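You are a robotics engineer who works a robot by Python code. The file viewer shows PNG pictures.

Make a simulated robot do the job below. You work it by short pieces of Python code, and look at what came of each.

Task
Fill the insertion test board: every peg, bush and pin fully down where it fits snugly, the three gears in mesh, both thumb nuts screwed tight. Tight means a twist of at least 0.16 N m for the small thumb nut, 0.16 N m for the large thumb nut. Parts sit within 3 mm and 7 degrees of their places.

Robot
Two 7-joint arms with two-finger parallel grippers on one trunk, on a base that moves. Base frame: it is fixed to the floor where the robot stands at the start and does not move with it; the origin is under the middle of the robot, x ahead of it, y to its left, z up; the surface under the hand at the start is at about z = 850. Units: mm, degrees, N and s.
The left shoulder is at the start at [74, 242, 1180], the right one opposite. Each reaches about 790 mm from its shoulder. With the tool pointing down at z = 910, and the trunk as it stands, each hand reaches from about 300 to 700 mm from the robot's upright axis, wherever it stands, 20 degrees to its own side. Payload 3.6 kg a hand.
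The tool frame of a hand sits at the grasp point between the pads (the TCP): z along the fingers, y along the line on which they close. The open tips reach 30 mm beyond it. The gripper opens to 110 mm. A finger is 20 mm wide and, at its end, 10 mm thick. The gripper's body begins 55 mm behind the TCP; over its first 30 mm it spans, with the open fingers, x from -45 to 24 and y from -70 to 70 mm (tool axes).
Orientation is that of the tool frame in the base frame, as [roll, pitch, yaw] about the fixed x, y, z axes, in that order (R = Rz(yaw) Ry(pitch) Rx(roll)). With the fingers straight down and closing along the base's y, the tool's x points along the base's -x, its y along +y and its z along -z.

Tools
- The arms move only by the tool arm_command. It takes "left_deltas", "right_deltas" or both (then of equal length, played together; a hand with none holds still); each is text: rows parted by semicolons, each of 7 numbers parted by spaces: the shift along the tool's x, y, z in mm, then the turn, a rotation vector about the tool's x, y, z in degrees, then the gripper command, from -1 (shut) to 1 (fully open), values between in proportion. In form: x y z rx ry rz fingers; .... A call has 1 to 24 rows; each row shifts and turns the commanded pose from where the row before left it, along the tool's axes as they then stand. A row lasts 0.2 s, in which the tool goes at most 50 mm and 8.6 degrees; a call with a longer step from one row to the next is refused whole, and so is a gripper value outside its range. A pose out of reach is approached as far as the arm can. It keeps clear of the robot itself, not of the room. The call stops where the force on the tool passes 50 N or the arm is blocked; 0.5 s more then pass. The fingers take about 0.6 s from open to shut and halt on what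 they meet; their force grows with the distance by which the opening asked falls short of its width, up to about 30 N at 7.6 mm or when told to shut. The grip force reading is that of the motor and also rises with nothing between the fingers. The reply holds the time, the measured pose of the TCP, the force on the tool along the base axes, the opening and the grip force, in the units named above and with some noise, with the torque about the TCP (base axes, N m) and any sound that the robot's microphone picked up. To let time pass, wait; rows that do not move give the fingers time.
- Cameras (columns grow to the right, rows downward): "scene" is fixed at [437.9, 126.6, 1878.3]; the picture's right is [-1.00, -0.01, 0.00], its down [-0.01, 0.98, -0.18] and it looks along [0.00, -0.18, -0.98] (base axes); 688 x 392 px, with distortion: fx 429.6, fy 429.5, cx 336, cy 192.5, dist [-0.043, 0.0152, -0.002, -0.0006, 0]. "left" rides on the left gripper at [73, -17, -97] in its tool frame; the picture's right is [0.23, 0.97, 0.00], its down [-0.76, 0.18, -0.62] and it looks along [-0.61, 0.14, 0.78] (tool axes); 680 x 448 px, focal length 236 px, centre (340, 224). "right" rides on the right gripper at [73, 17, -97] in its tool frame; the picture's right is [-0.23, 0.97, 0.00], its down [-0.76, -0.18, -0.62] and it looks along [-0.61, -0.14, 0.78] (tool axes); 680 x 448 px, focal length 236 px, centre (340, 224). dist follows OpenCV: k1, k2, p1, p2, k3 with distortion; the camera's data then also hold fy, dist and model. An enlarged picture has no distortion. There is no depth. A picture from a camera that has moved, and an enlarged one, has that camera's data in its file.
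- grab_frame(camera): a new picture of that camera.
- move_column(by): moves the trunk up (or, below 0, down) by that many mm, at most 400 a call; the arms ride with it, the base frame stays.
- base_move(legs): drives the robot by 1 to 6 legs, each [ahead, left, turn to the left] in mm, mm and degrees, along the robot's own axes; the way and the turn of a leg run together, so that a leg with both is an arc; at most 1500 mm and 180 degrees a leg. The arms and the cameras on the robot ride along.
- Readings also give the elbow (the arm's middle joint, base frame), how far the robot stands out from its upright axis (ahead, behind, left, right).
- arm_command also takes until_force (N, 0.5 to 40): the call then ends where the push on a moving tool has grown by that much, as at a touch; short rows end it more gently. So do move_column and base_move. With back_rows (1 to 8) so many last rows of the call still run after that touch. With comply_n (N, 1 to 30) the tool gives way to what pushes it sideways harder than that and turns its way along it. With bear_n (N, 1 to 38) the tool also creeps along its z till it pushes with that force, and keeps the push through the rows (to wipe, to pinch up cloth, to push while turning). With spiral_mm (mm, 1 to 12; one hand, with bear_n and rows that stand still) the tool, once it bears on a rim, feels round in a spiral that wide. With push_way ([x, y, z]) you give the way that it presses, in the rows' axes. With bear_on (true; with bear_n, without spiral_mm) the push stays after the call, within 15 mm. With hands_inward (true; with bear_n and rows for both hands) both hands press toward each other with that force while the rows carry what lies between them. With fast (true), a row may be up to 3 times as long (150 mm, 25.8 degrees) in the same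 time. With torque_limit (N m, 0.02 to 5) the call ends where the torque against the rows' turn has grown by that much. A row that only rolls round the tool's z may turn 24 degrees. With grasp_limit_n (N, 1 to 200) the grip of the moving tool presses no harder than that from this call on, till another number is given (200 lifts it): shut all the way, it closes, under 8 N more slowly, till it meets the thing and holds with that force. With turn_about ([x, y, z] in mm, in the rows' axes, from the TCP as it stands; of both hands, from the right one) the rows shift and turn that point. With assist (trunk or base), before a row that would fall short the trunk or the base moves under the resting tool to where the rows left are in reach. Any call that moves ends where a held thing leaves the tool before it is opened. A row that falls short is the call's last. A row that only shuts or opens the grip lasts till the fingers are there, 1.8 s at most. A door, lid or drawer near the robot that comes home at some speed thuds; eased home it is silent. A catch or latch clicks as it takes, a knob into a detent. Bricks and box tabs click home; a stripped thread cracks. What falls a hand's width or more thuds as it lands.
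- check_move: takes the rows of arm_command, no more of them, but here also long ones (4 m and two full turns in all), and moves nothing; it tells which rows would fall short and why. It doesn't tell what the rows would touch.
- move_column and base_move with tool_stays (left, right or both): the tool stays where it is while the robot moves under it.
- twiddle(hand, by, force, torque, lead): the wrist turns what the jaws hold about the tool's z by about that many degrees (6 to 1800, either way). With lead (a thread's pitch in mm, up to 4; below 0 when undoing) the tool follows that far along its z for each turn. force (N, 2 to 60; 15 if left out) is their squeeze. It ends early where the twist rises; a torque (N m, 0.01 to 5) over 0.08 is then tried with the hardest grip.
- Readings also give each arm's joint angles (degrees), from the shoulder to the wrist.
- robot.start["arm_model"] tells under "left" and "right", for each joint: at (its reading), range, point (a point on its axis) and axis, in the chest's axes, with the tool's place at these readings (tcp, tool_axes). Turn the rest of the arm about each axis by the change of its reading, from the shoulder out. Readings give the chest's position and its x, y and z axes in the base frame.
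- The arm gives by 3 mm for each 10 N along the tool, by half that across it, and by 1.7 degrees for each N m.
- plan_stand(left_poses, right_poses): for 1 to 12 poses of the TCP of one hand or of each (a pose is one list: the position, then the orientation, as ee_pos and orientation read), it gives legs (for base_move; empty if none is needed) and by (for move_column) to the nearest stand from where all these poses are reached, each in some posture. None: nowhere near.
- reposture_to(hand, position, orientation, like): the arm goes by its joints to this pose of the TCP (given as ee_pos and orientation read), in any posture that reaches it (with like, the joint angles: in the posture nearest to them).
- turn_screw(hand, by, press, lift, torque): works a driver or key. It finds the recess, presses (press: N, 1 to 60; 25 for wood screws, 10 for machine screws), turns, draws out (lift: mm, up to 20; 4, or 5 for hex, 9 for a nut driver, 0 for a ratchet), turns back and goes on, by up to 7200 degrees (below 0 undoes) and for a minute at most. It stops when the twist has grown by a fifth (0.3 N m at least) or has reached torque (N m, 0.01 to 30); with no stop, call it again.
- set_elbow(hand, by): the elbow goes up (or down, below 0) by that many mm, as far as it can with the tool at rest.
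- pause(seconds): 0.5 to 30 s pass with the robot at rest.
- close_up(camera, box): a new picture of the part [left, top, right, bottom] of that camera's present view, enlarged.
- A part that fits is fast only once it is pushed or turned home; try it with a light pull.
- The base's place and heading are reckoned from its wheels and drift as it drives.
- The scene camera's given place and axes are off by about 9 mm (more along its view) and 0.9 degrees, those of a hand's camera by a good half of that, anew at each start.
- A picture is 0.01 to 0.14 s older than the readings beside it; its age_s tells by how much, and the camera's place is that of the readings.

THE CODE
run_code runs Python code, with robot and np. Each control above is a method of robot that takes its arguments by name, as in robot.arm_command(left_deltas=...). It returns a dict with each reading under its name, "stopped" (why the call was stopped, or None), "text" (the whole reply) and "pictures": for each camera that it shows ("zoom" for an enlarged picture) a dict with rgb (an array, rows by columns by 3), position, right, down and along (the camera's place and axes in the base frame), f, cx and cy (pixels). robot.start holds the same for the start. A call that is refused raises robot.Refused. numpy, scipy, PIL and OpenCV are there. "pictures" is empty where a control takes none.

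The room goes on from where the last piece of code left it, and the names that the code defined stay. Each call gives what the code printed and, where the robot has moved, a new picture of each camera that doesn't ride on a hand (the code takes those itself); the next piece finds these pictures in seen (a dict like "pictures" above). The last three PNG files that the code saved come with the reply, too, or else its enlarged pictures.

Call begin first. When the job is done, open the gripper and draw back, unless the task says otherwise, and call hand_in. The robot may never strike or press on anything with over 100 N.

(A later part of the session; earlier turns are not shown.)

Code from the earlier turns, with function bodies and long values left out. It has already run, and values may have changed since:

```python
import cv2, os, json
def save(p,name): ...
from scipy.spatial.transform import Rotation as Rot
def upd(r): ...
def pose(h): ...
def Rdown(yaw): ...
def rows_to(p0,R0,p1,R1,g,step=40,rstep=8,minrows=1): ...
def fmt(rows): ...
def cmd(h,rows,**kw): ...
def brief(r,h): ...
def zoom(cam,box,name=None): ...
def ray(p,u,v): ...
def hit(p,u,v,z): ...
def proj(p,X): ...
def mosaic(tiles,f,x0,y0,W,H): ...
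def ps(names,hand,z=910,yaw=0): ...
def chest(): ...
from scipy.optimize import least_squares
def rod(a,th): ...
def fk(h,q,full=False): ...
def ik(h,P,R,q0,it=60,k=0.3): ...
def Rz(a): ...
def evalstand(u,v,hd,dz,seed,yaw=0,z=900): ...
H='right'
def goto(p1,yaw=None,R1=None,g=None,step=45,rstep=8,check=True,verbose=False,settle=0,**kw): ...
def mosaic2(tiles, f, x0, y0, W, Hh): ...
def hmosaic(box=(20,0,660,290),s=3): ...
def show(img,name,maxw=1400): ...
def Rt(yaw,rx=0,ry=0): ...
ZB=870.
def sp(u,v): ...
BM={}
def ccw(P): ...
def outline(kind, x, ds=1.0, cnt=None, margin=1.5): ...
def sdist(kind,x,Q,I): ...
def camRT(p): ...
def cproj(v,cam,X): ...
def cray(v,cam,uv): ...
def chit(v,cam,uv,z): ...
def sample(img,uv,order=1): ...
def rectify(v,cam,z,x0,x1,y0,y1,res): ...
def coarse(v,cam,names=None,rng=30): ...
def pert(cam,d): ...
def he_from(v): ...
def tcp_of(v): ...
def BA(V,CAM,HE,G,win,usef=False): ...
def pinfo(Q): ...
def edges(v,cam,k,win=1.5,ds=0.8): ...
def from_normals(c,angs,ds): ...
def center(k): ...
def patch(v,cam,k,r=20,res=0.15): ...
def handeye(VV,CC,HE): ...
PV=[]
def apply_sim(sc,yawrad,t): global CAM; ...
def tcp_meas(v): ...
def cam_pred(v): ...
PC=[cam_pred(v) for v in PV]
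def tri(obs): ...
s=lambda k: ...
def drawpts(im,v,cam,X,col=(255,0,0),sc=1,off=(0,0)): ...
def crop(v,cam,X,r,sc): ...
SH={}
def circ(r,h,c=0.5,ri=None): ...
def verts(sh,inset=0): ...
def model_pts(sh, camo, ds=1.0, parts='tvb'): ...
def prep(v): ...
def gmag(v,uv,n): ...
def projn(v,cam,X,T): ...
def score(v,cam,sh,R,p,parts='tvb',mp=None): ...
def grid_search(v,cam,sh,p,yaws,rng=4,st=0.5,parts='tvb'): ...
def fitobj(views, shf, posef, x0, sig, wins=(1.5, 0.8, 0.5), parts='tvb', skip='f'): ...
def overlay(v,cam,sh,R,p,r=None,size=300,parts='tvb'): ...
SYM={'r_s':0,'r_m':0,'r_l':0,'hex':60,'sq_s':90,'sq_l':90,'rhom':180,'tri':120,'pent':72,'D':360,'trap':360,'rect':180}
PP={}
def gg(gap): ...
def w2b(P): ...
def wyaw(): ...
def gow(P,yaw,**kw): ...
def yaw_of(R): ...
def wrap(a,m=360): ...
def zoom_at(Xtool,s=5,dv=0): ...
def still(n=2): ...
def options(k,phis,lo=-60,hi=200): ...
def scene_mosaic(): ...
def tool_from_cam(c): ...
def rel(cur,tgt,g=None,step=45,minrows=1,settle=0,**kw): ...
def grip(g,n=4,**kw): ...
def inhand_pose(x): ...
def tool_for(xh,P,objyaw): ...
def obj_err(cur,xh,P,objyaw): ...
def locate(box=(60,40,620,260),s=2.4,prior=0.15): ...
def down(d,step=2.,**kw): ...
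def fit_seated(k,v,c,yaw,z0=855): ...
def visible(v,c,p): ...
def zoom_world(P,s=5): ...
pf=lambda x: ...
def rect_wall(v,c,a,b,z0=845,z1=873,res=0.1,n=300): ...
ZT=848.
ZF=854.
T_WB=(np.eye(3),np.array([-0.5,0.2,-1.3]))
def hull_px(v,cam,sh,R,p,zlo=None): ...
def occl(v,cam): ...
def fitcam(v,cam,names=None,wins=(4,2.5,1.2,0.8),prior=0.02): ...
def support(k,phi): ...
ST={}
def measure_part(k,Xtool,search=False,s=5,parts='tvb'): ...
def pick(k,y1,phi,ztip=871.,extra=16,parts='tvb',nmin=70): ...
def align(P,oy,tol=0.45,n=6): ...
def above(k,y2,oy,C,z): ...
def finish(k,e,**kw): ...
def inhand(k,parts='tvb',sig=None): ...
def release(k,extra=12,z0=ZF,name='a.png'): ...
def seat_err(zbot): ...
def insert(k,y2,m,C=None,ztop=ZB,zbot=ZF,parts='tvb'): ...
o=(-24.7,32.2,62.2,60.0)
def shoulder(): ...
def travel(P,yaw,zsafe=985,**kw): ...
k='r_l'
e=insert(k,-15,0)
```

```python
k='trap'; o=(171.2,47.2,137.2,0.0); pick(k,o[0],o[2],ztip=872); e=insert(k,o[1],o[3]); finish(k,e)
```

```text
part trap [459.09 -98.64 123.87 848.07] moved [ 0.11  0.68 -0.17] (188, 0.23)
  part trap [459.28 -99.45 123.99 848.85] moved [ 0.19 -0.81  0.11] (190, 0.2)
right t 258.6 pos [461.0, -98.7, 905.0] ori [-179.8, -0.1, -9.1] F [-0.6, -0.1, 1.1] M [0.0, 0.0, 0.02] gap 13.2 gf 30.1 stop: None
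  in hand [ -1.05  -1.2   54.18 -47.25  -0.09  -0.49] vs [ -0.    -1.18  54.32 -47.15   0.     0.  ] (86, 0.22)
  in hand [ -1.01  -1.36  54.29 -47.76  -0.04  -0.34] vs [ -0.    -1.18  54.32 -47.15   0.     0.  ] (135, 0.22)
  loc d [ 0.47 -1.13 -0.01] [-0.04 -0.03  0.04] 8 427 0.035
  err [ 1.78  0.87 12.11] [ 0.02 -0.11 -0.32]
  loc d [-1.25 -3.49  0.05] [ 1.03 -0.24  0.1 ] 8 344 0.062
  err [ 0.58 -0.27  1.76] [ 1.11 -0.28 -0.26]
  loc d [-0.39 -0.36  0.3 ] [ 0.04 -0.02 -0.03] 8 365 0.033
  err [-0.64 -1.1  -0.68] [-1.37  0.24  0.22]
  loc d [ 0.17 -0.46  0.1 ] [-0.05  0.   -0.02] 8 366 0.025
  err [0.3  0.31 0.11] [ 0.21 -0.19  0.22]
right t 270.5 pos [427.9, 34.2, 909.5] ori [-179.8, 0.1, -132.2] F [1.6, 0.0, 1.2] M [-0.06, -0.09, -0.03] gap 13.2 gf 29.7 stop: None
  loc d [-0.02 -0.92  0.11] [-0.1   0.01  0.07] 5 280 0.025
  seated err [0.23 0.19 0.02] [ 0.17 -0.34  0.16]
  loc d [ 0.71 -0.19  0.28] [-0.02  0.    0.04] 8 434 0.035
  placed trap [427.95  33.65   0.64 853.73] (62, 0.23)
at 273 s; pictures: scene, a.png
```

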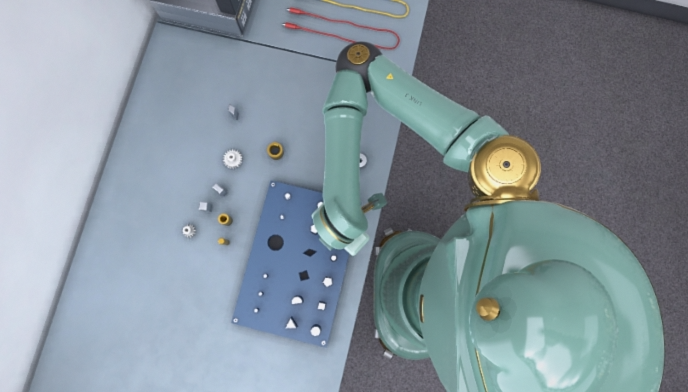

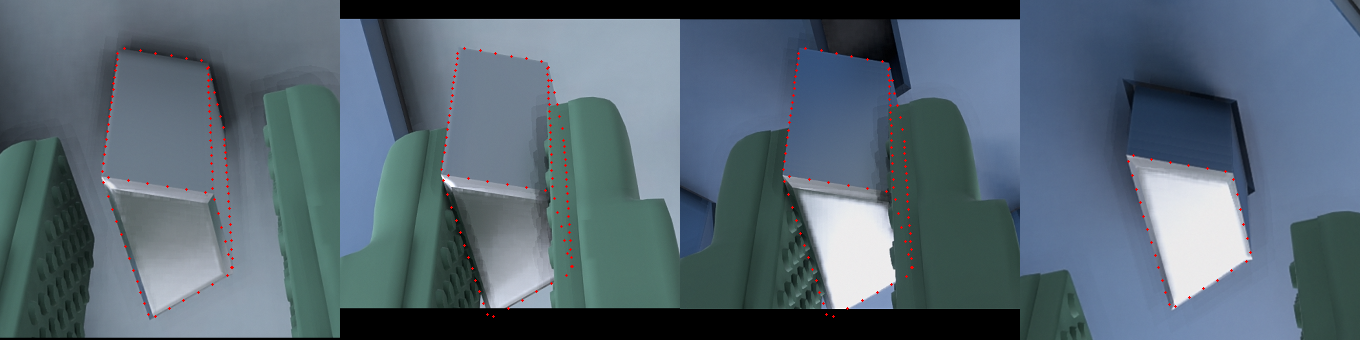

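```python
def fitcam(v,cam,names=None,wins=(4,2.5,1.2,0.8),prior=0.02,rw=3):
    c0=cam; x=np.zeros(6)
    for wi,win in enumerate(wins):
        oc=occl(v,cam); E={}
        for k in (names or BM):
            e=edges(v,cam,k,win,ds=3 if k=='board' else 0.8)
            if len(e[1])>8:
                ok=np.nan_to_num(sample(oc,e[0]),nan=1)<0.3
                if ok.sum()>5: E[k]=(e[0][ok],e[1][ok])
        fs=max(0.12,win/6); W=prior*np.r_[[rw*(4 if wi==0 else 1)]*3,1,1,1]
        def res(d):
            c=pert(c0,d); r=np.concatenate([sdist(*BM[k],chit(v,c,e[0],ZB)[:,:2],e[1]) for k,e in E.items()])
            return np.r_[np.sign(r)*fs*np.sqrt(np.log1p((r/fs)**2)),W*d]
        o=least_squares(res,x); x=o.x; cam=pert(c0,x)
    return cam,E,np.median(np.abs(o.fun[:-6]))
def locate(box=(60,20,620,270),s=2.4,prior=0.2,quiet=False):
    vb=hmosaic(box,s); c0=cam_pred(vb); cb,E,m=fitcam(vb,c0,wins=(2,1.0,0.5),prior=prior,rw=8)
    if not quiet: print('  loc d',cb[1]-c0[1],np.degrees(Rot.from_matrix(cb[0]@c0[0].T).as_rotvec()),len(E),sum(len(e[1]) for e in E.values()),round(m,3))
    return tool_from_cam(cb),vb,cb
k='rhom'; o=(-33.3,38.2,128.2,180.0); pick(k,o[0],o[2]); e=insert(k,o[1],o[3]); finish(k,e)
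```

```text
part rhom [ 690.44 -259.06  106.36  847.59] moved [ 0.27  1.14 -2.18] (190, 0.26)
  part rhom [ 690.6  -260.65  107.58  848.15] moved [ 0.16 -1.59  1.22] (199, 0.21)
right t 281.7 pos [690.7, -260.2, 903.6] ori [179.9, 0.0, 144.6] F [0.2, 0.2, 0.8] M [0.01, -0.02, 0.01] gap 14.4 gf 30.2 stop: None
  in hand [  0.65  -0.48  53.29 141.21   0.11  -0.59] vs [ -0.    -0.31  53.04 141.84   0.     0.  ] (112, 0.14)
  in hand [  0.83  -0.29  53.11 141.83   0.1   -0.52] vs [ -0.    -0.31  53.04 141.84   0.     0.  ] (160, 0.27)
  loc d [ 0.19 -0.34  1.17] [-0.01 -0.02  0.03] 13 704 0.043
  err [-0.41  0.6  13.1 ] [0.06 0.09 0.5 ]
  loc d [-0.16 -0.24  0.7 ] [-0.02 -0.01  0.02] 13 646 0.039
  err [ 0.01 -0.9  -0.51] [ 0.03  0.17 -0.03]
  loc d [-0.35 -0.88  0.48] [ 0.01 -0.    0.06] 13 654 0.041
  err [ 0.93 -0.67 -0.46] [ 0.05  0.12 -0.01]
  loc d [-0.51 -1.19  0.64] [ 0.04 -0.01  0.06] 13 651 0.038
  err [ 0.08  0.27 -0.49] [-0.47 -0.35  0.01]
right t 292.5 pos [495.7, 75.8, 908.3] ori [-179.5, -0.7, -141.9] F [-0.3, 0.3, 1.2] M [0.03, 0.0, -0.01] gap 14.4 gf 30.1 stop: None
  loc d [ 0.77 -0.65  0.28] [0.06 0.01 0.02] 11 523 0.033
  seated err [ 0.26 -0.03  0.6 ] [-0.48 -0.22 -0.04]
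  loc d [ 0.47 -0.18  1.06] [ 0.09 -0.    0.07] 13 637 0.042
  placed rhom [494.25  74.49 180.09 854.79] (59, 0.14)
at 295 s; pictures: scene, a.png
```

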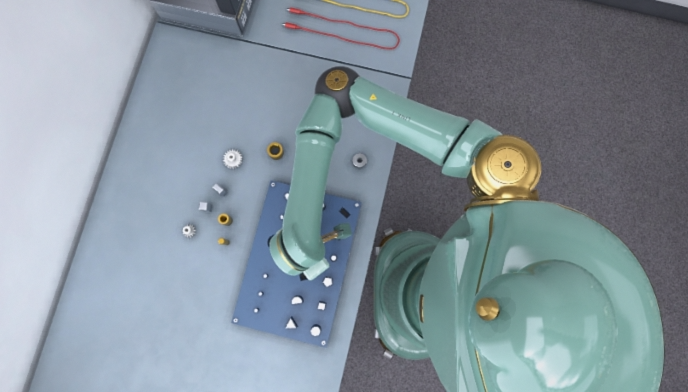

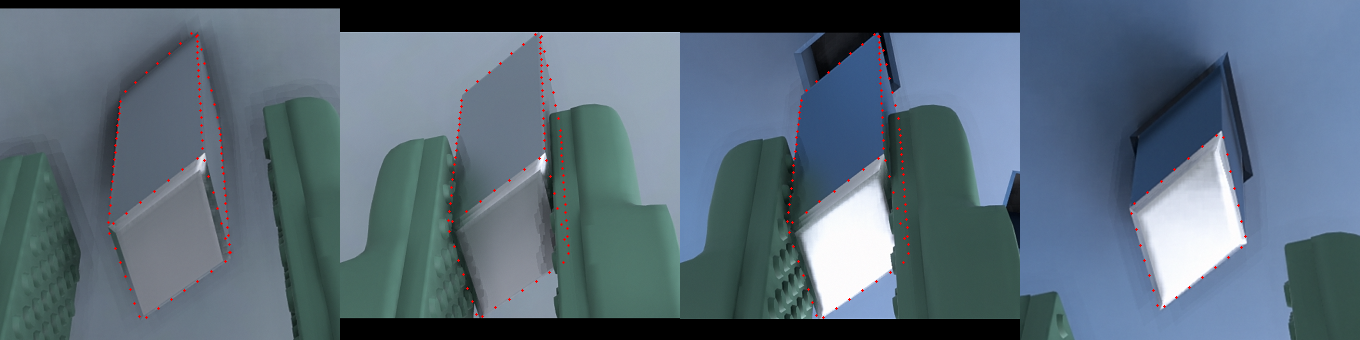

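```python
k='rect'; o=options(k,np.degrees(SH[k]['A'][1:2]))[0]; print(o); pick(k,o[0],o[2]); e=insert(k,o[1],o[3]); finish(k,e)
```

```text
(np.float64(52.1), np.float64(47.2), np.float64(137.2), np.int64(0))
  part rect [709.82 -66.24   3.41 847.7 ] moved [-0.61  0.84 -1.52] (202, 0.39)
  part rect [709.84 -65.41   4.14 848.27] moved [0.02 0.83 0.74] (197, 0.19)
right t 301.8 pos [710.7, -65.8, 901.1] ori [-179.9, 0.1, -129.4] F [0.4, 0.1, 0.2] M [0.01, -0.04, -0.02] gap 22.6 gf 30.0 stop: None
  in hand [  0.27  -0.33  52.55 -47.26   0.02  -0.41] vs [ -0.    -0.3   52.16 -47.18   0.     0.  ] (114, 0.26)
  in hand [  0.28  -0.27  52.38 -46.76  -0.01  -0.31] vs [ -0.    -0.3   52.16 -47.18   0.     0.  ] (113, 0.2)
  loc d [ 0.55 -1.28 -0.1 ] [ 0.   -0.01  0.02] 6 273 0.045
  err [-1.12 -1.25 12.04] [0.08 0.17 0.58]
  loc d [-1.67 -1.08  2.13] [ 0.01 -0.   -0.02] 4 178 0.035
  err [-1.58  0.08  2.2 ] [0.05 0.15 0.09]
  loc d [ 0.28 -0.49  0.15] [0.02 0.01 0.01] 6 220 0.046
  err [ 1.25 -0.48 -2.2 ] [ 0.04  0.04 -0.24]
  loc d [-0.45 -1.66  1.96] [ 0.   -0.01 -0.01] 6 198 0.055
  err [-1.45 -0.12  2.67] [-0.03 -0.03  0.21]
  loc d [-0.3  -1.34  1.8 ] [-0.   -0.01  0.01] 6 209 0.047
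  err [-0.18 -0.06  0.32] [ 0.02  0.08 -0.27]
right t 312.3 pos [417.7, -17.2, 908.1] ori [179.9, -0.4, -133.5] F [-0.7, -0.9, 1.3] M [0.01, 0.02, -0.02] gap 22.6 gf 29.6 stop: None
  loc d [-0.69 -0.8   2.09] [ 0.01 -0.   -0.02] 5 169 0.051
  seated err [-0.15 -0.27  3.29] [ 0.01  0.07 -0.24]
right t 314.5 pos [417.6, -17.2, 908.0] ori [-180.0, -0.4, -133.5] F [-1.9, -0.7, 10.6] M [-0.04, 0.07, -0.01] gap 22.6 gf 29.6 stop: None
  loc d [-0.7  -0.77  2.06] [ 0.   -0.01 -0.01] 4 155 0.042
  seated err [-0.11 -0.27  3.15] [-0.04 -0.01 -0.22]
NOT SEATED
at 315 s; pictures: scene, a.png
```

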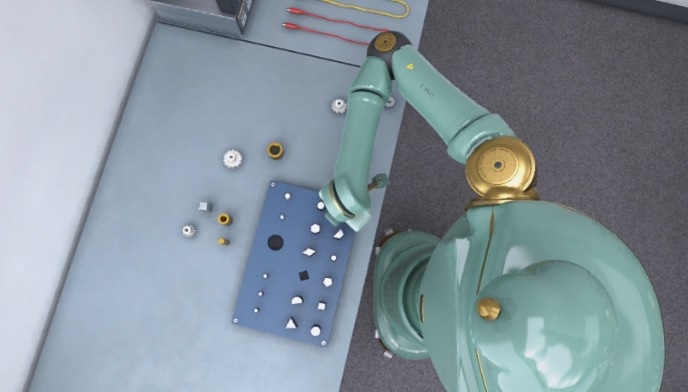

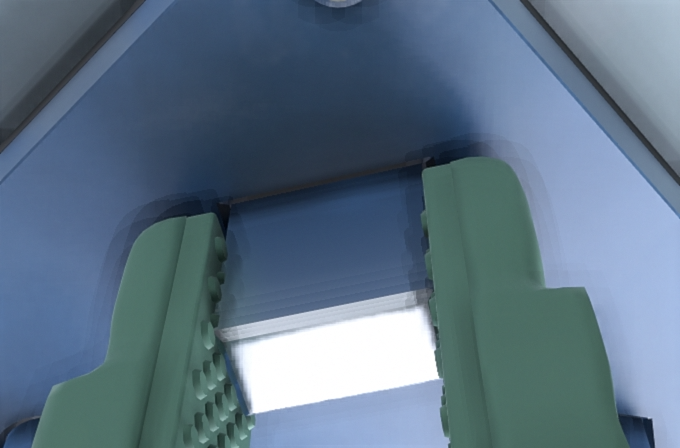

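```python
release(k)
gow([470,20,985],10,settle=2); cur,vb,cb=locate(); v=zoom_world(np.r_[ST['C'],885],5)
print(fitobj([(v,cb)],lambda x:SH[k],lambda x:(Rz(x[2]),np.r_[x[:2],x[3]]),np.r_[ST['C'],0,855],[.1,.1,1,3],wins=(1.5,0.7,0.4),parts='t',skip=''))
show(vb,'b.png')
```

```text
loc d [-0.08 -1.5  -0.29] [-0.04 -0.03  0.06] 7 301 0.044
  placed rect [415.45 -18.79  -0.02 854.21] (64, 0.2)
  loc d [-0.71 -1.04  0.29] [ 0.02 -0.05  0.04] 14 772 0.043
(array([415.51, -18.58,  -0.05, 855.01]), (64, 0.09))
at 319 s; pictures: scene, a.png, b.png
```

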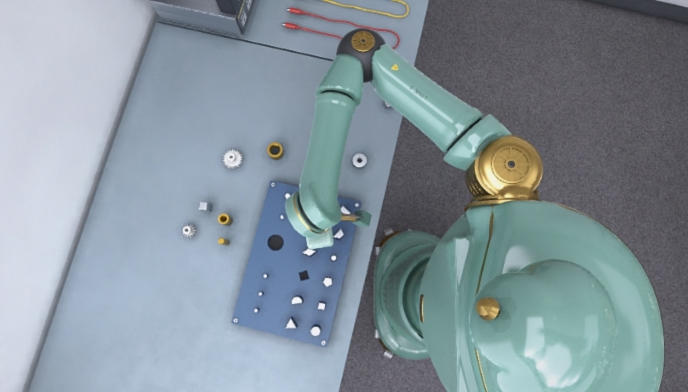

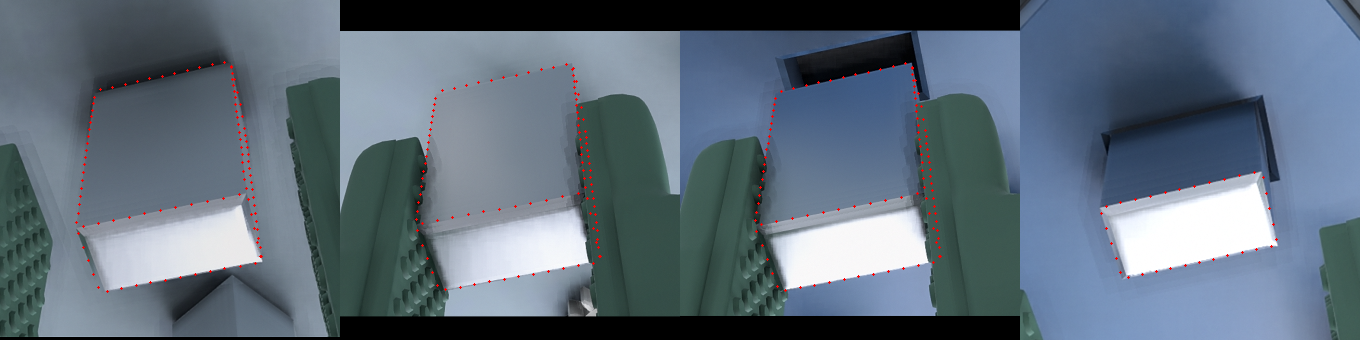

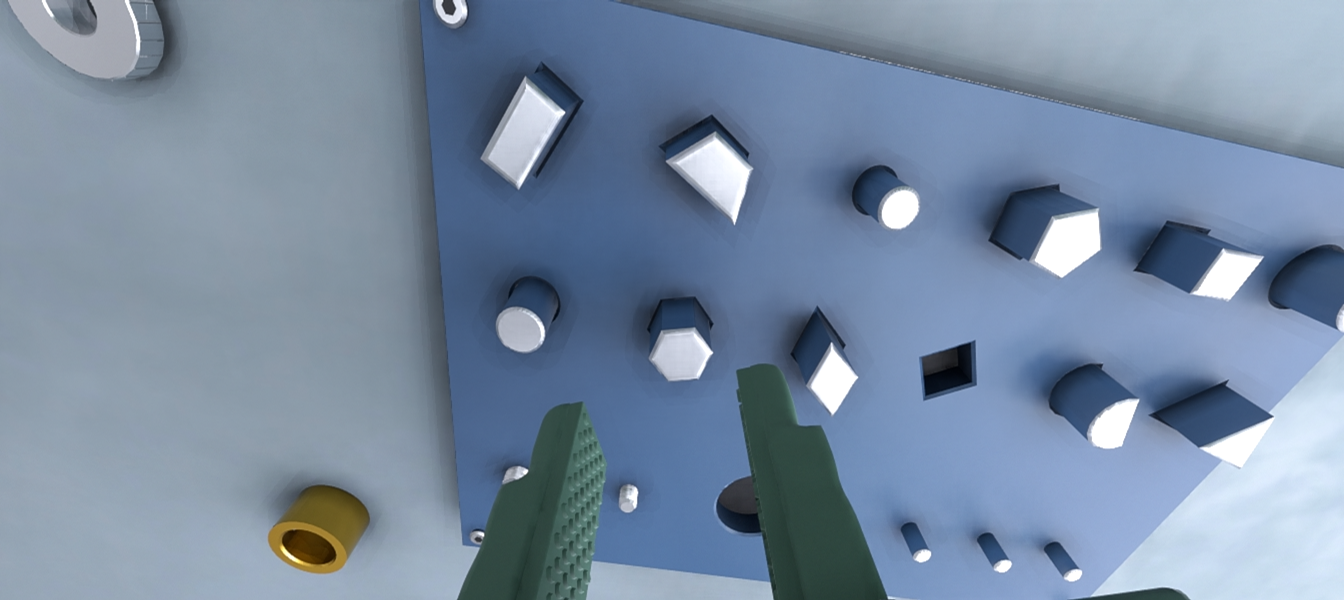

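```python
FX={'stud_l':[549.3,-54.2,6,11],'stud_s':[560.2,-5.1,4,11],'sh1':[591.2,130.1,4,18.3],'sh2':[600,170.5,4,18.3],'sh3':[608.5,206.5,4,18.3]}
SV={k2:[] for k2 in FX}
for P,yw,ks in [([560,-30,950],-13,['stud_l','stud_s']),([530,-30,950],150,['stud_l','stud_s']),([575,170,955],150,['sh1','sh2','sh3']),([615,170,955],-13,['sh1','sh2','sh3'])]:
    travel(np.r_[P[:2],0],yw,g=1); gow(P,yw,settle=2); cur,vb,cb=locate()
    for k2 in ks: SV[k2].append((zoom_world(np.r_[FX[k2][:2],876],6),cb))
ims=[]
for k2,f_ in FX.items():
    vs=SV[k2]; shf=lambda x:circ(x[2],x[3],c=0.6)|{'cb':0}
    x,q=fitobj(vs,shf,lambda x:(np.eye(3),np.r_[x[:2],ZB]),f_,[2,2,1,2],wins=(2,1.2,0.7,0.4),skip=''); print(k2,x,q); FX[k2]=x
    ims.append(np.vstack([overlay(v,c,shf(x),np.eye(3),np.r_[x[:2],ZB],size=280,r=100) for v,c in vs]))
show(np.hstack(ims),'a.png')
```

```text
loc d [ 0.95 -1.07  0.71] [0.   0.03 0.02] 3 281 0.047
  loc d [ 0.4  -0.16 -0.03] [ 0.02 -0.    0.08] 8 479 0.073
  loc d [ 0.17 -0.22  0.11] [0.08 0.01 0.05] 12 530 0.062
  loc d [ 0.98 -0.16 -0.1 ] [-0.01  0.03  0.04] 4 340 0.061
stud_l [549.43 -54.26   5.86  10.19] (161, 0.36)
stud_s [560.53  -5.24   3.87  10.82] (162, 0.38)
sh1 [591.16 129.85   4.02  19.33] (197, 0.14)
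sh2 [600.15 169.47   4.    19.3 ] (199, 0.19)
sh3 [608.27 205.17   3.98  19.21] (196, 0.23)
at 337 s; pictures: scene, a.png
```

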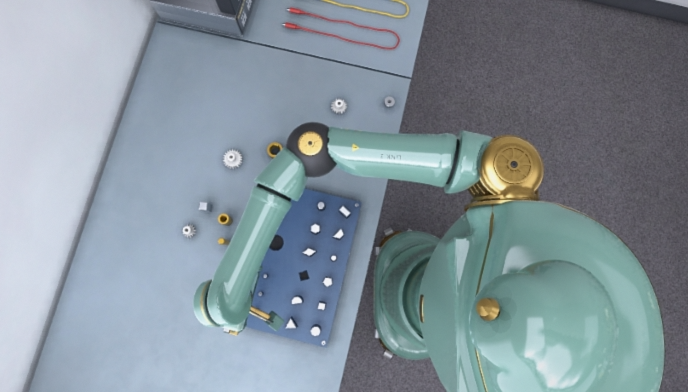

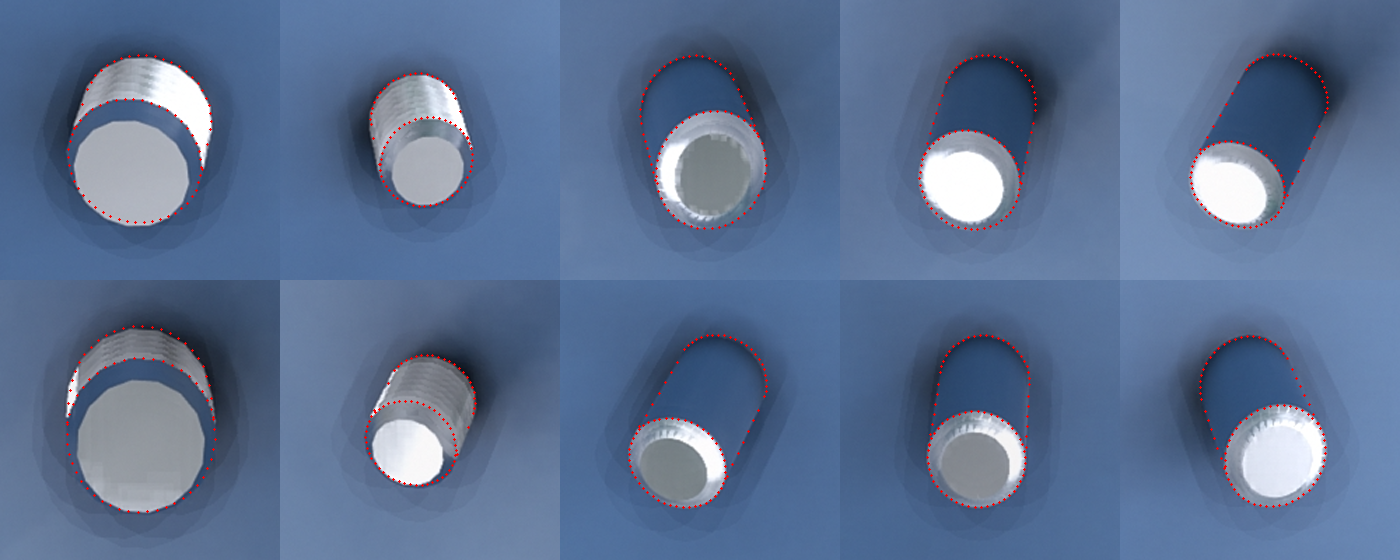

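```python
for uv in [(1060,412),(1125,430),(1180,440),(1170,520),(1200,462),(1260,405),(1330,367)]:
    d=cray(PV[0],PC[0],np.array(uv)*1920/1400); o_=PC[0][1]; ax=np.array([92.4,195.5]); t=(ax-o_[:2])@d[:2]/(d[:2]@d[:2]); q=o_+t*d
    print(uv,'closest to axis',q,np.linalg.norm(q[:2]-ax))
travel([500,200,0],170,g=1); gow([480,200,1000],R1=None,yaw=170) if 0 else None
f=robot.grab_frame(camera='left')['pictures']['left'];show(cv2.resize(f['rgb'][::-1,::-1],None,fx=2,fy=2),'a.png')
```

```text
(1060, 412) closest to axis [166.4  258.84 568.71] 97.39985654037851
(1125, 430) closest to axis [142.79 243.55 639.06] 69.62697588778256
(1180, 440) closest to axis [125.4  229.76 683.75] 47.562535073111675
(1170, 520) closest to axis [168.2  259.86 751.7 ] 99.43694457812475
(1200, 462) closest to axis [128.4  232.32 714.34] 51.498214715998564
(1260, 405) closest to axis [ 88.03 189.89 701.59] 7.107287481707696
(1330, 367) closest to axis [ 64.54 152.79 715.44] 50.99123612841086
at 343 s; pictures: scene, a.png
```

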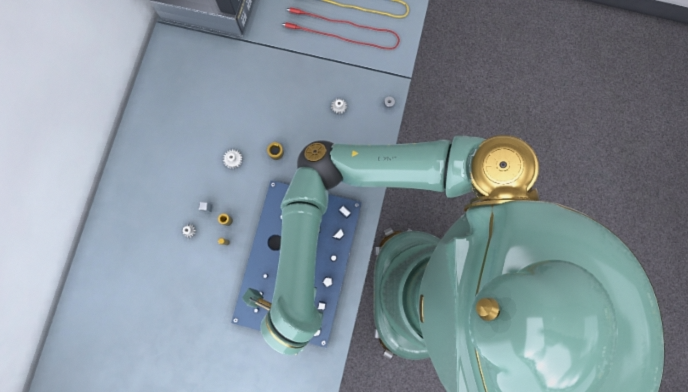

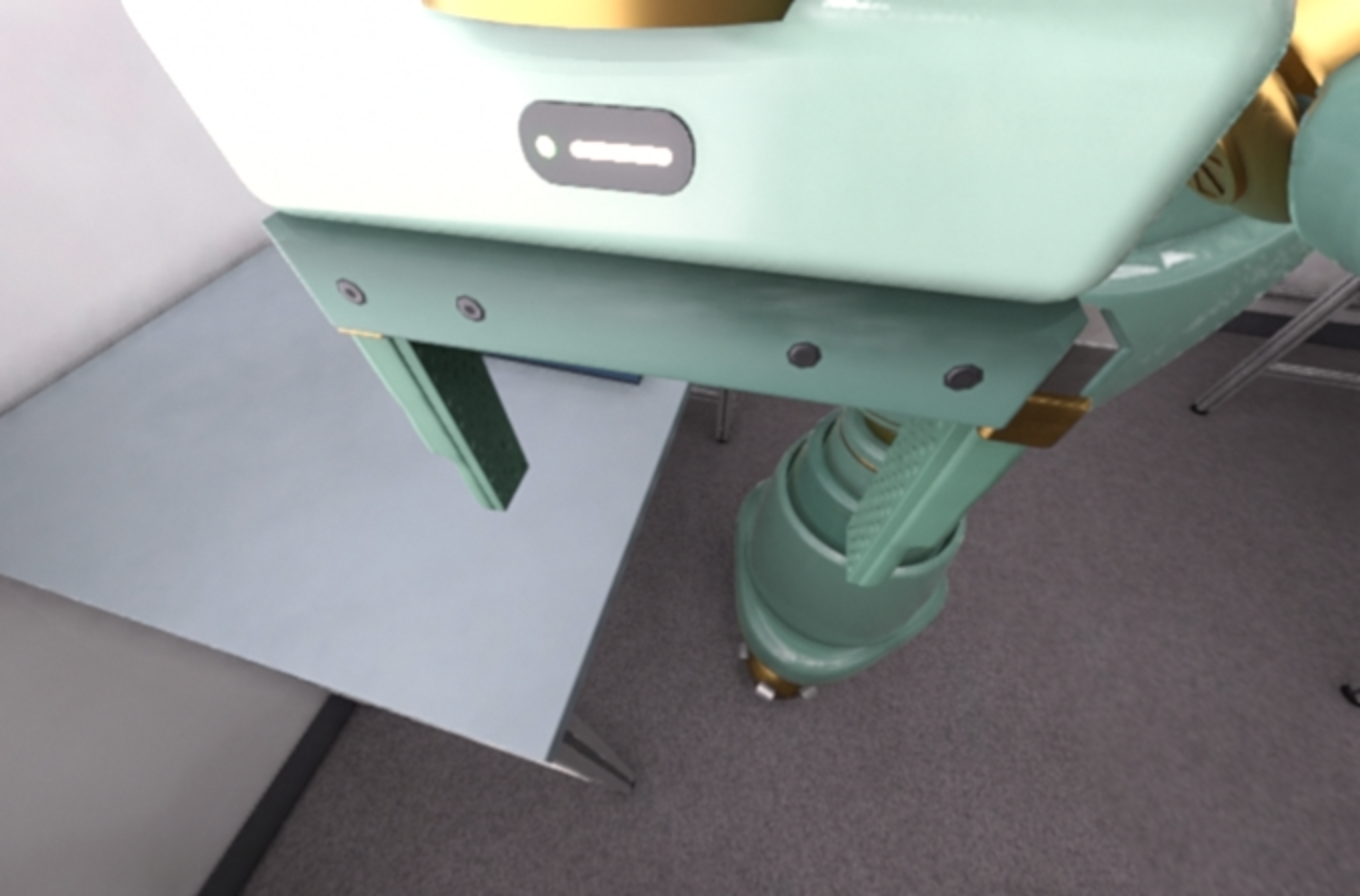

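```python
travel([540,60,0],20,zsafe=1010)
r=upd(robot.base_move(legs=[[40,0,10]])); brief(r,H); print(r['robot x, y, heading'],r['right_joint angles'],shoulder())
def register(poses):
    global T_WB
    A=[];B=[];dy=[]
    for i,(P,yw) in enumerate(poses):
        gow(P,yw,settle=2); vb=hmosaic((60,20,620,270),2.4); c0=cam_pred(vb)
        cb,E,m=fitcam(vb,c0,wins=(5,3,1.5,0.8,0.5) if i==0 else (2.5,1,0.5),prior=0.02,rw=4)
        print('  reg',cb[1]-c0[1],np.degrees(Rot.from_matrix(cb[0]@c0[0].T).as_rotvec()),len(E),round(m,3))
        pw,Rw=tool_from_cam(cb); pb,Rb=tcp_meas(vb); A.append(pw);B.append(pb);dy.append(np.degrees(Rot.from_matrix(Rw@Rb.T).as_rotvec()))
        R=Rz(np.mean(dy,0)[2]); T_WB=(R,np.mean(A,0)-R@np.mean(B,0))
    print('T_WB',wyaw(),T_WB[1]); return vb
vb=register([([560,80,1000],0),([560,130,990],40),([580,60,990],110)]); show(vb,'a.png')
```

```text
right t 349.4 pos [599.2, 142.4, 1013.5] ori [-179.8, -0.3, -149.5] F [-0.2, -1.1, 0.9] M [0.03, 0.04, 0.01] gap 109.9 gf 0.2 stop: None
[130.0, 198.6, 9.9] [106.8, 36.0, -94.9, 109.6, 129.9, -106.6, 86.5] [ 242.59  -27.42 1175.55]
  reg [ 0.99 -1.67  0.37] [-0.01 -0.   -0.18] 8 0.034
  reg [ 0.07  0.56 -0.05] [-0.02  0.    0.01] 9 0.043
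  reg [ 0.21 -0.03 -0.58] [-0.08  0.11  0.07] 13 0.055
T_WB -0.15323378149157366 [ 0.25 -0.01 -1.17]
at 355 s; pictures: scene, a.png
```

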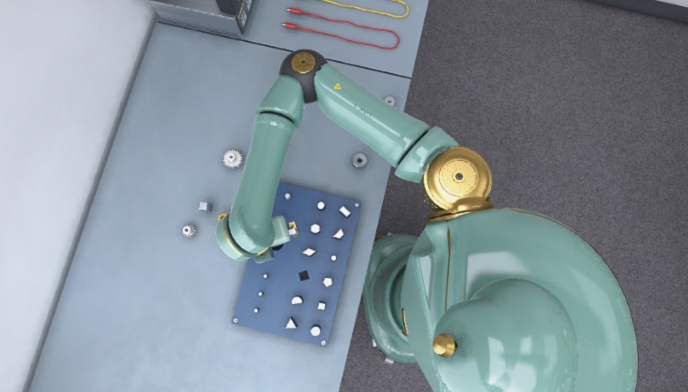

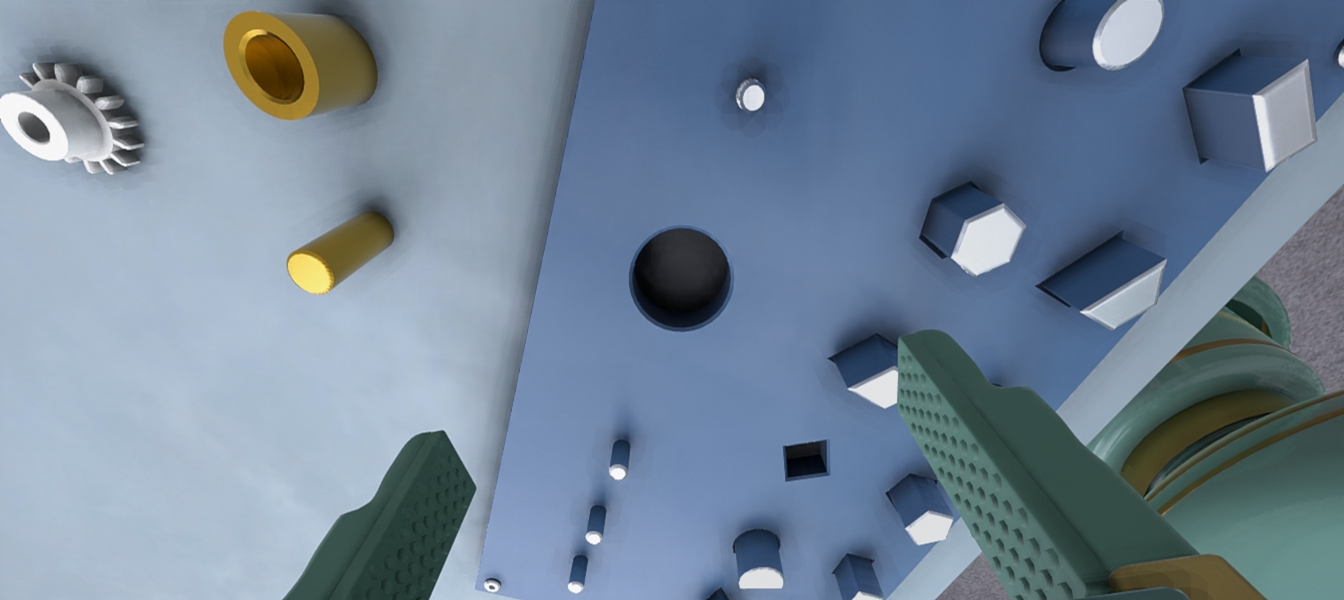

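```python
k='sq_l'; o=(-4.0,17.2,17.2,90.0); pick(k,o[0],o[2]); e=insert(k,o[1],o[3]); finish(k,e)
```

```text
part sq_l [742.18 -24.89  68.74 848.57] moved [-0.02  1.13 -0.09] (184, 0.33)
  part sq_l [742.03 -25.36  68.48 848.36] moved [-0.15 -0.47 -0.26] (198, 0.21)
right t 363.4 pos [739.1, -21.9, 902.5] ori [-179.7, 0.0, 175.9] F [0.4, -0.2, 0.0] M [0.0, -0.02, -0.05] gap 16.9 gf 29.7 stop: None
  in hand [-1.16 -0.25 52.57 72.23 -0.   -0.44] vs [-0.   -0.3  52.23 72.83  0.    0.  ] (95, 0.16)
  in hand [-1.2  -0.24 52.72 72.69 -0.14 -0.43] vs [-0.   -0.3  52.23 72.83  0.    0.  ] (110, 0.22)
  loc d [-0.65  0.74 -0.03] [-0.01  0.02 -0.04] 13 665 0.036
  err [-0.84  2.36 11.28] [ 0.24 -0.01  0.1 ]
  loc d [-0.15 -1.12  0.82] [ 0.03 -0.04 -0.07] 13 620 0.035
  err [ 0.04 -0.92 -0.35] [0.2  0.02 0.11]
  loc d [-1.01  0.3   0.06] [ 0.1   0.01 -0.03] 13 630 0.033
  err [-0.38  0.34 -0.5 ] [0.2  0.03 0.12]
right t 372.5 pos [506.2, 129.8, 908.0] ori [-179.9, -0.8, -162.5] F [-0.2, -1.0, 1.4] M [-0.03, 0.0, -0.01] gap 16.9 gf 29.4 stop: None
  loc d [-0.41 -1.1  -0.08] [ 0.01 -0.02 -0.04] 11 487 0.032
  seated err [0.03 0.29 0.78] [0.01 0.35 0.03]
  loc d [-1.35  0.29  0.08] [ 0.01  0.06 -0.04] 13 651 0.037
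  placed sq_l [506.17 127.69  89.91 854.04] (63, 0.3)
at 375 s; pictures: scene, a.png
```

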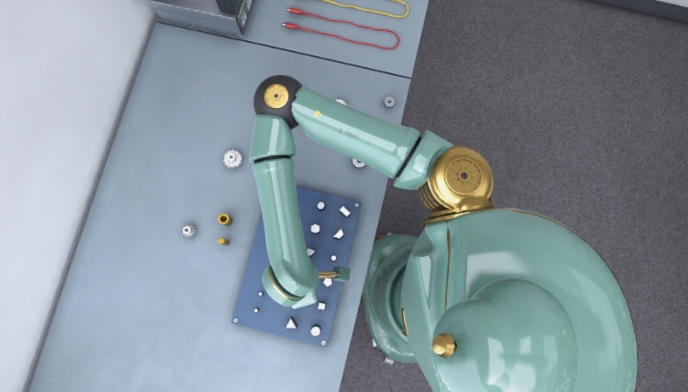

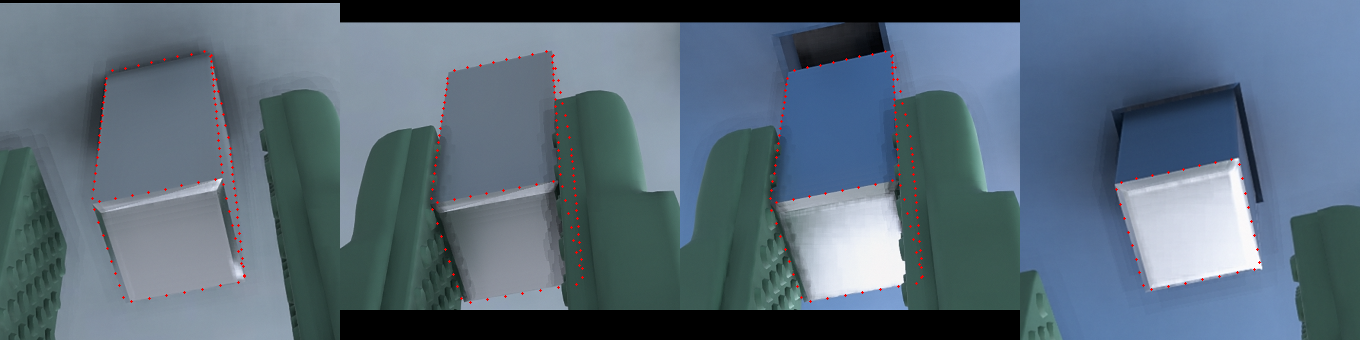

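```python
OB={'bush_l':[584.5,-164,18,27,13],'bush_s':[693,4,12,40,7.5],'pin':[695,55,6.5,52,0],'gear_l':[688.3,-146.6],'gear_s':[781.3,29.6],'gear_m':[433,-285]}
OV={k2:[] for k2 in OB}
for P,yw,ks in [([640,-110,975],100,['bush_l','gear_l']),([610,-150,965],0,['bush_l','gear_l']),([690,30,975],0,['bush_s','pin','gear_s']),([690,20,975],150,['bush_s','pin','gear_s'])]:
    travel(np.r_[P[:2],0],yw,g=1); gow(P,yw,settle=2); cur,vb,cb=locate()
    for k2 in ks: OV[k2].append((zoom_world(np.r_[OB[k2][:2],868],4),cb))
ims=[]
for k2 in ['bush_l','bush_s','pin']:
    f_=OB[k2]; vs=OV[k2]; shf=lambda x:circ(x[2],x[3],c=0.01 if k2!='pin' else 0.8,ri=x[4] if k2!='pin' else None)|{'cb':0}
    x,q=fitobj(vs,shf,lambda x:(np.eye(3),np.r_[x[:2],ZT]),f_,[3,3,2,4,2],wins=(4,3,2,1.2,0.7,0.4),skip=''); print(k2,x,q); OB[k2]=x
    ims.append(np.vstack([overlay(v,c,shf(x),np.eye(3),np.r_[x[:2],ZT],size=440,r=170) for v,c in vs]))
show(np.hstack(ims),'a.png')
show(np.vstack([np.hstack([v['rgb'] for v,c in OV[k2]]) for k2 in ['gear_l','gear_s']]),'b.png')
```

```text
loc d [-0.29  0.35 -0.07] [-0.04  0.1  -0.04] 3 206 0.07
  loc d [-0.95 -1.03 -0.53] [-0.01  0.    0.  ] 1 67 0.036
  loc d [-1.17 -0.24  0.3 ] [-0.    0.01 -0.08] 1 112 0.04
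  loc d [-0.02  0.06  0.31] [-0.03 -0.05 -0.02] 3 257 0.095
bush_l [ 584.61 -165.69   17.85   25.86   12.64] (317, 0.4)
bush_s [693.42   3.58  11.85  40.45   8.09] (370, 0.47)
pin [691.45  55.35   6.86  53.43   0.  ] (313, 0.35)
at 392 s; pictures: scene, a.png, b.png
```

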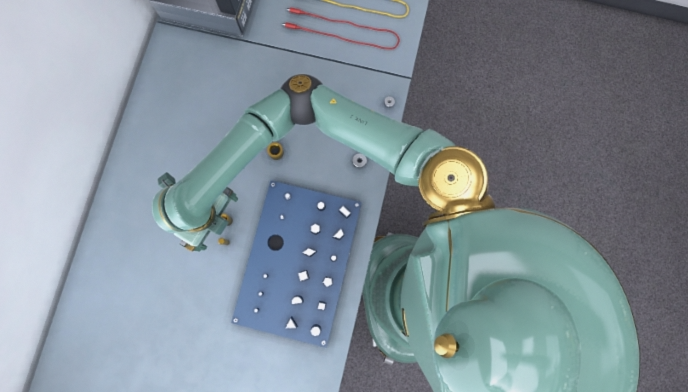

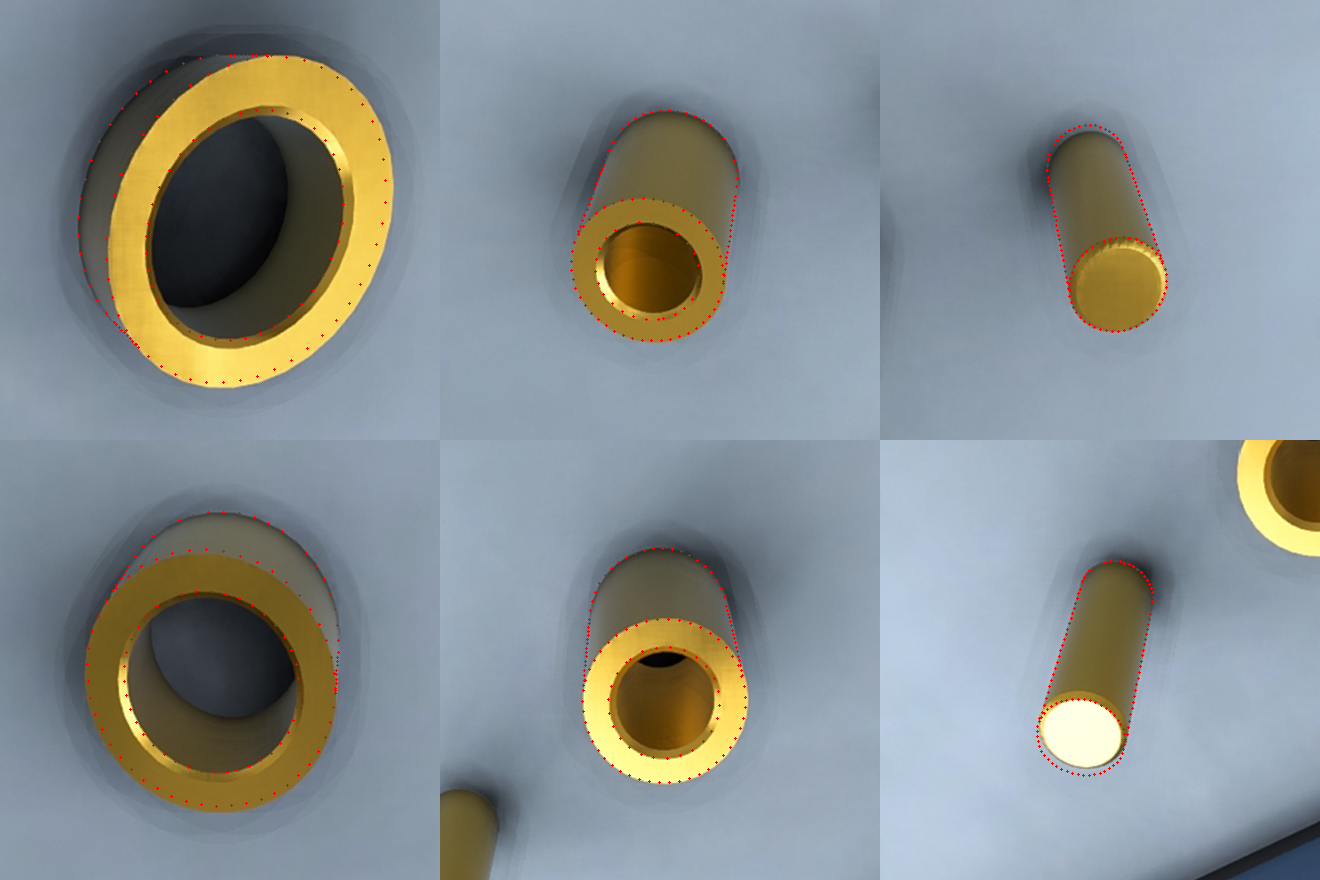

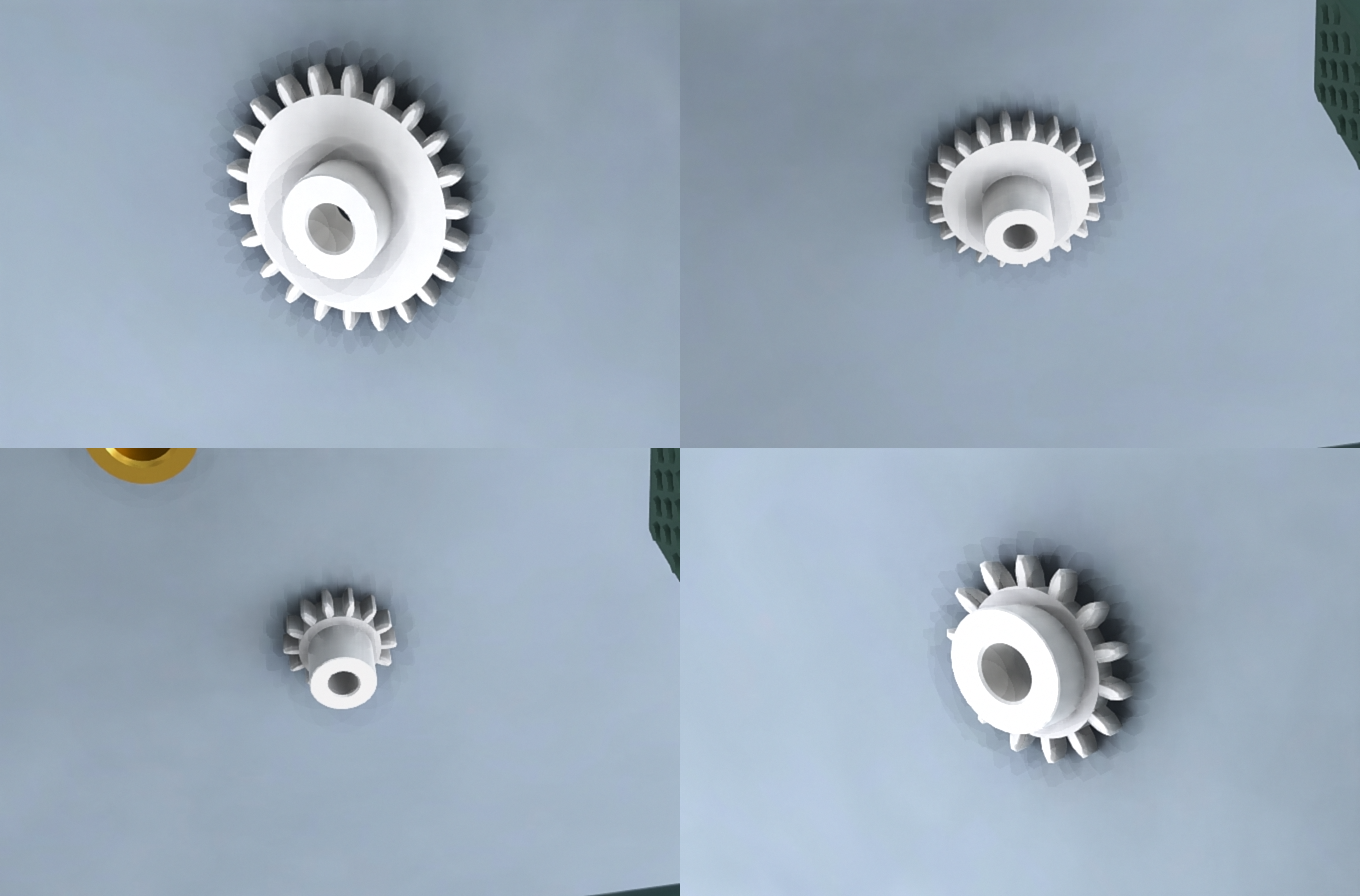

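```python
x,q=fitobj(OV['bush_l'],lambda x:circ(x[2],x[3],c=0.01,ri=x[4])|{'cb':0},lambda x:(np.eye(3),np.r_[x[:2],ZT]),[584.9,-165.5,18,28,13.3],[1,1,1,2,1],wins=(1.2,0.7,0.4),skip=''); print(x,q)
x2,q=fitobj(OV['pin'],lambda x:circ(x[2],x[3],c=1.0)|{'cb':0},lambda x:(np.eye(3),np.r_[x[:2],ZT]),[691.8,55.3,7,52],[1,1,1,2],wins=(1.2,0.7,0.4),skip=''); print(x2,q)
SH['bush_l']=circ(17.95,28,c=0.01,ri=13.3)|{'cb':0}; SH['bush_s']=circ(11.9,40,c=0.01,ri=8.2)|{'cb':0}; SH['pin']=circ(6.9,52,c=1.1)|{'cb':0}
PP['bush_l']=np.r_[x[:2],0]; PP['bush_s']=np.r_[OB['bush_s'][:2],0]; PP['pin']=np.r_[x2[:2],0]
for k2 in ['bush_l','bush_s','pin']: SYM[k2]=0
k='bush_l'; pick(k,0,90,ztip=866.3); show(np.hstack(ST['ims']),'a.png')
```

```text
[ 584.62 -165.63   17.91   28.31   13.19] (385, 0.28)
[691.49  55.3    6.85  51.09] (298, 0.36)
  part bush_l [ 585.85 -165.07   -0.    847.43] moved [ 1.23  0.56 -0.  ] (196, 0.18)
  part bush_l [ 585.21 -164.98   -0.    847.48] moved [-0.64  0.09 -0.  ] (196, 0.25)
right t 401.7 pos [585.3, -162.5, 898.0] ori [180.0, 0.1, -179.5] F [-0.5, 1.0, 1.0] M [0.03, 0.05, 0.02] gap 35.4 gf 30.0 stop: None
  in hand [-0.15 -0.28 49.08  0.    0.02  0.25] vs [ 0.   -0.3  47.65  0.    0.    0.  ] (157, 0.19)
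at 403 s; pictures: scene, a.png
```

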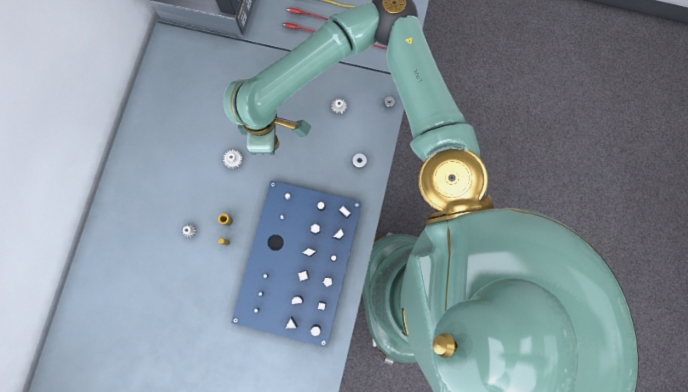

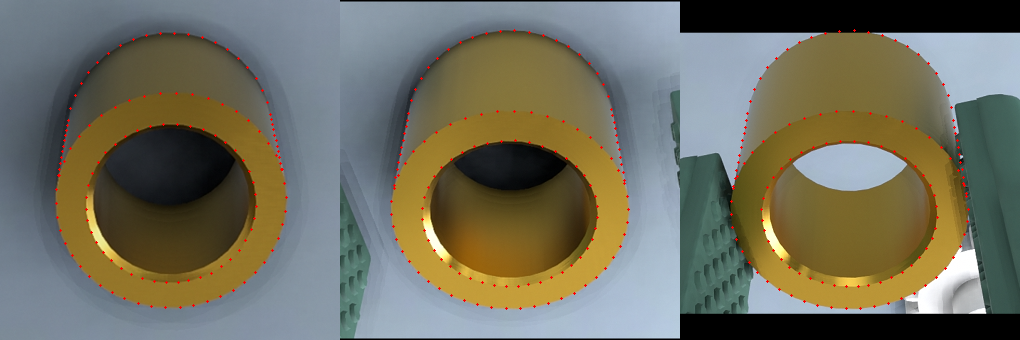

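```python
e=insert(k,110,0,C=center('big')); finish(k,e)
```

```text
in hand [-0.09 -0.24 48.93 -0.    0.04  0.22] vs [ 0.   -0.3  47.65  0.    0.    0.  ] (165, 0.36)
  loc d [-0.37 -0.14  0.06] [-0.03  0.03 -0.05] 9 341 0.045
  err [-2.29  1.01 11.06] [ 0.26 -0.06 -0.12]
  loc d [-0.6  -0.27 -0.58] [-0.06  0.05 -0.08] 8 306 0.041
  err [-0.68 -0.57  0.58] [ 0.23 -0.01 -0.14]
  loc d [-0.15 -0.63  0.24] [-0.02  0.05 -0.06] 7 223 0.047
  err [0.3  0.17 0.  ] [-0.29 -0.02  0.38]
right t 412.2 pos [574.7, 55.8, 904.8] ori [-179.9, -0.1, -69.4] F [-0.2, -0.9, 1.4] M [0.02, -0.01, 0.01] gap 35.4 gf 30.3 stop: None
  loc d [-0.22 -1.05 -0.97] [-0.    0.08 -0.03] 6 226 0.043
  seated err [ 0.26 -0.32  0.37] [-0.24 -0.03  0.37]
  loc d [-0.03  0.55 -0.03] [-0.02  0.06 -0.04] 10 319 0.047
  placed bush_l [573.98  53.48 110.   853.76] (132, 0.49)
at 415 s; pictures: scene, a.png
```

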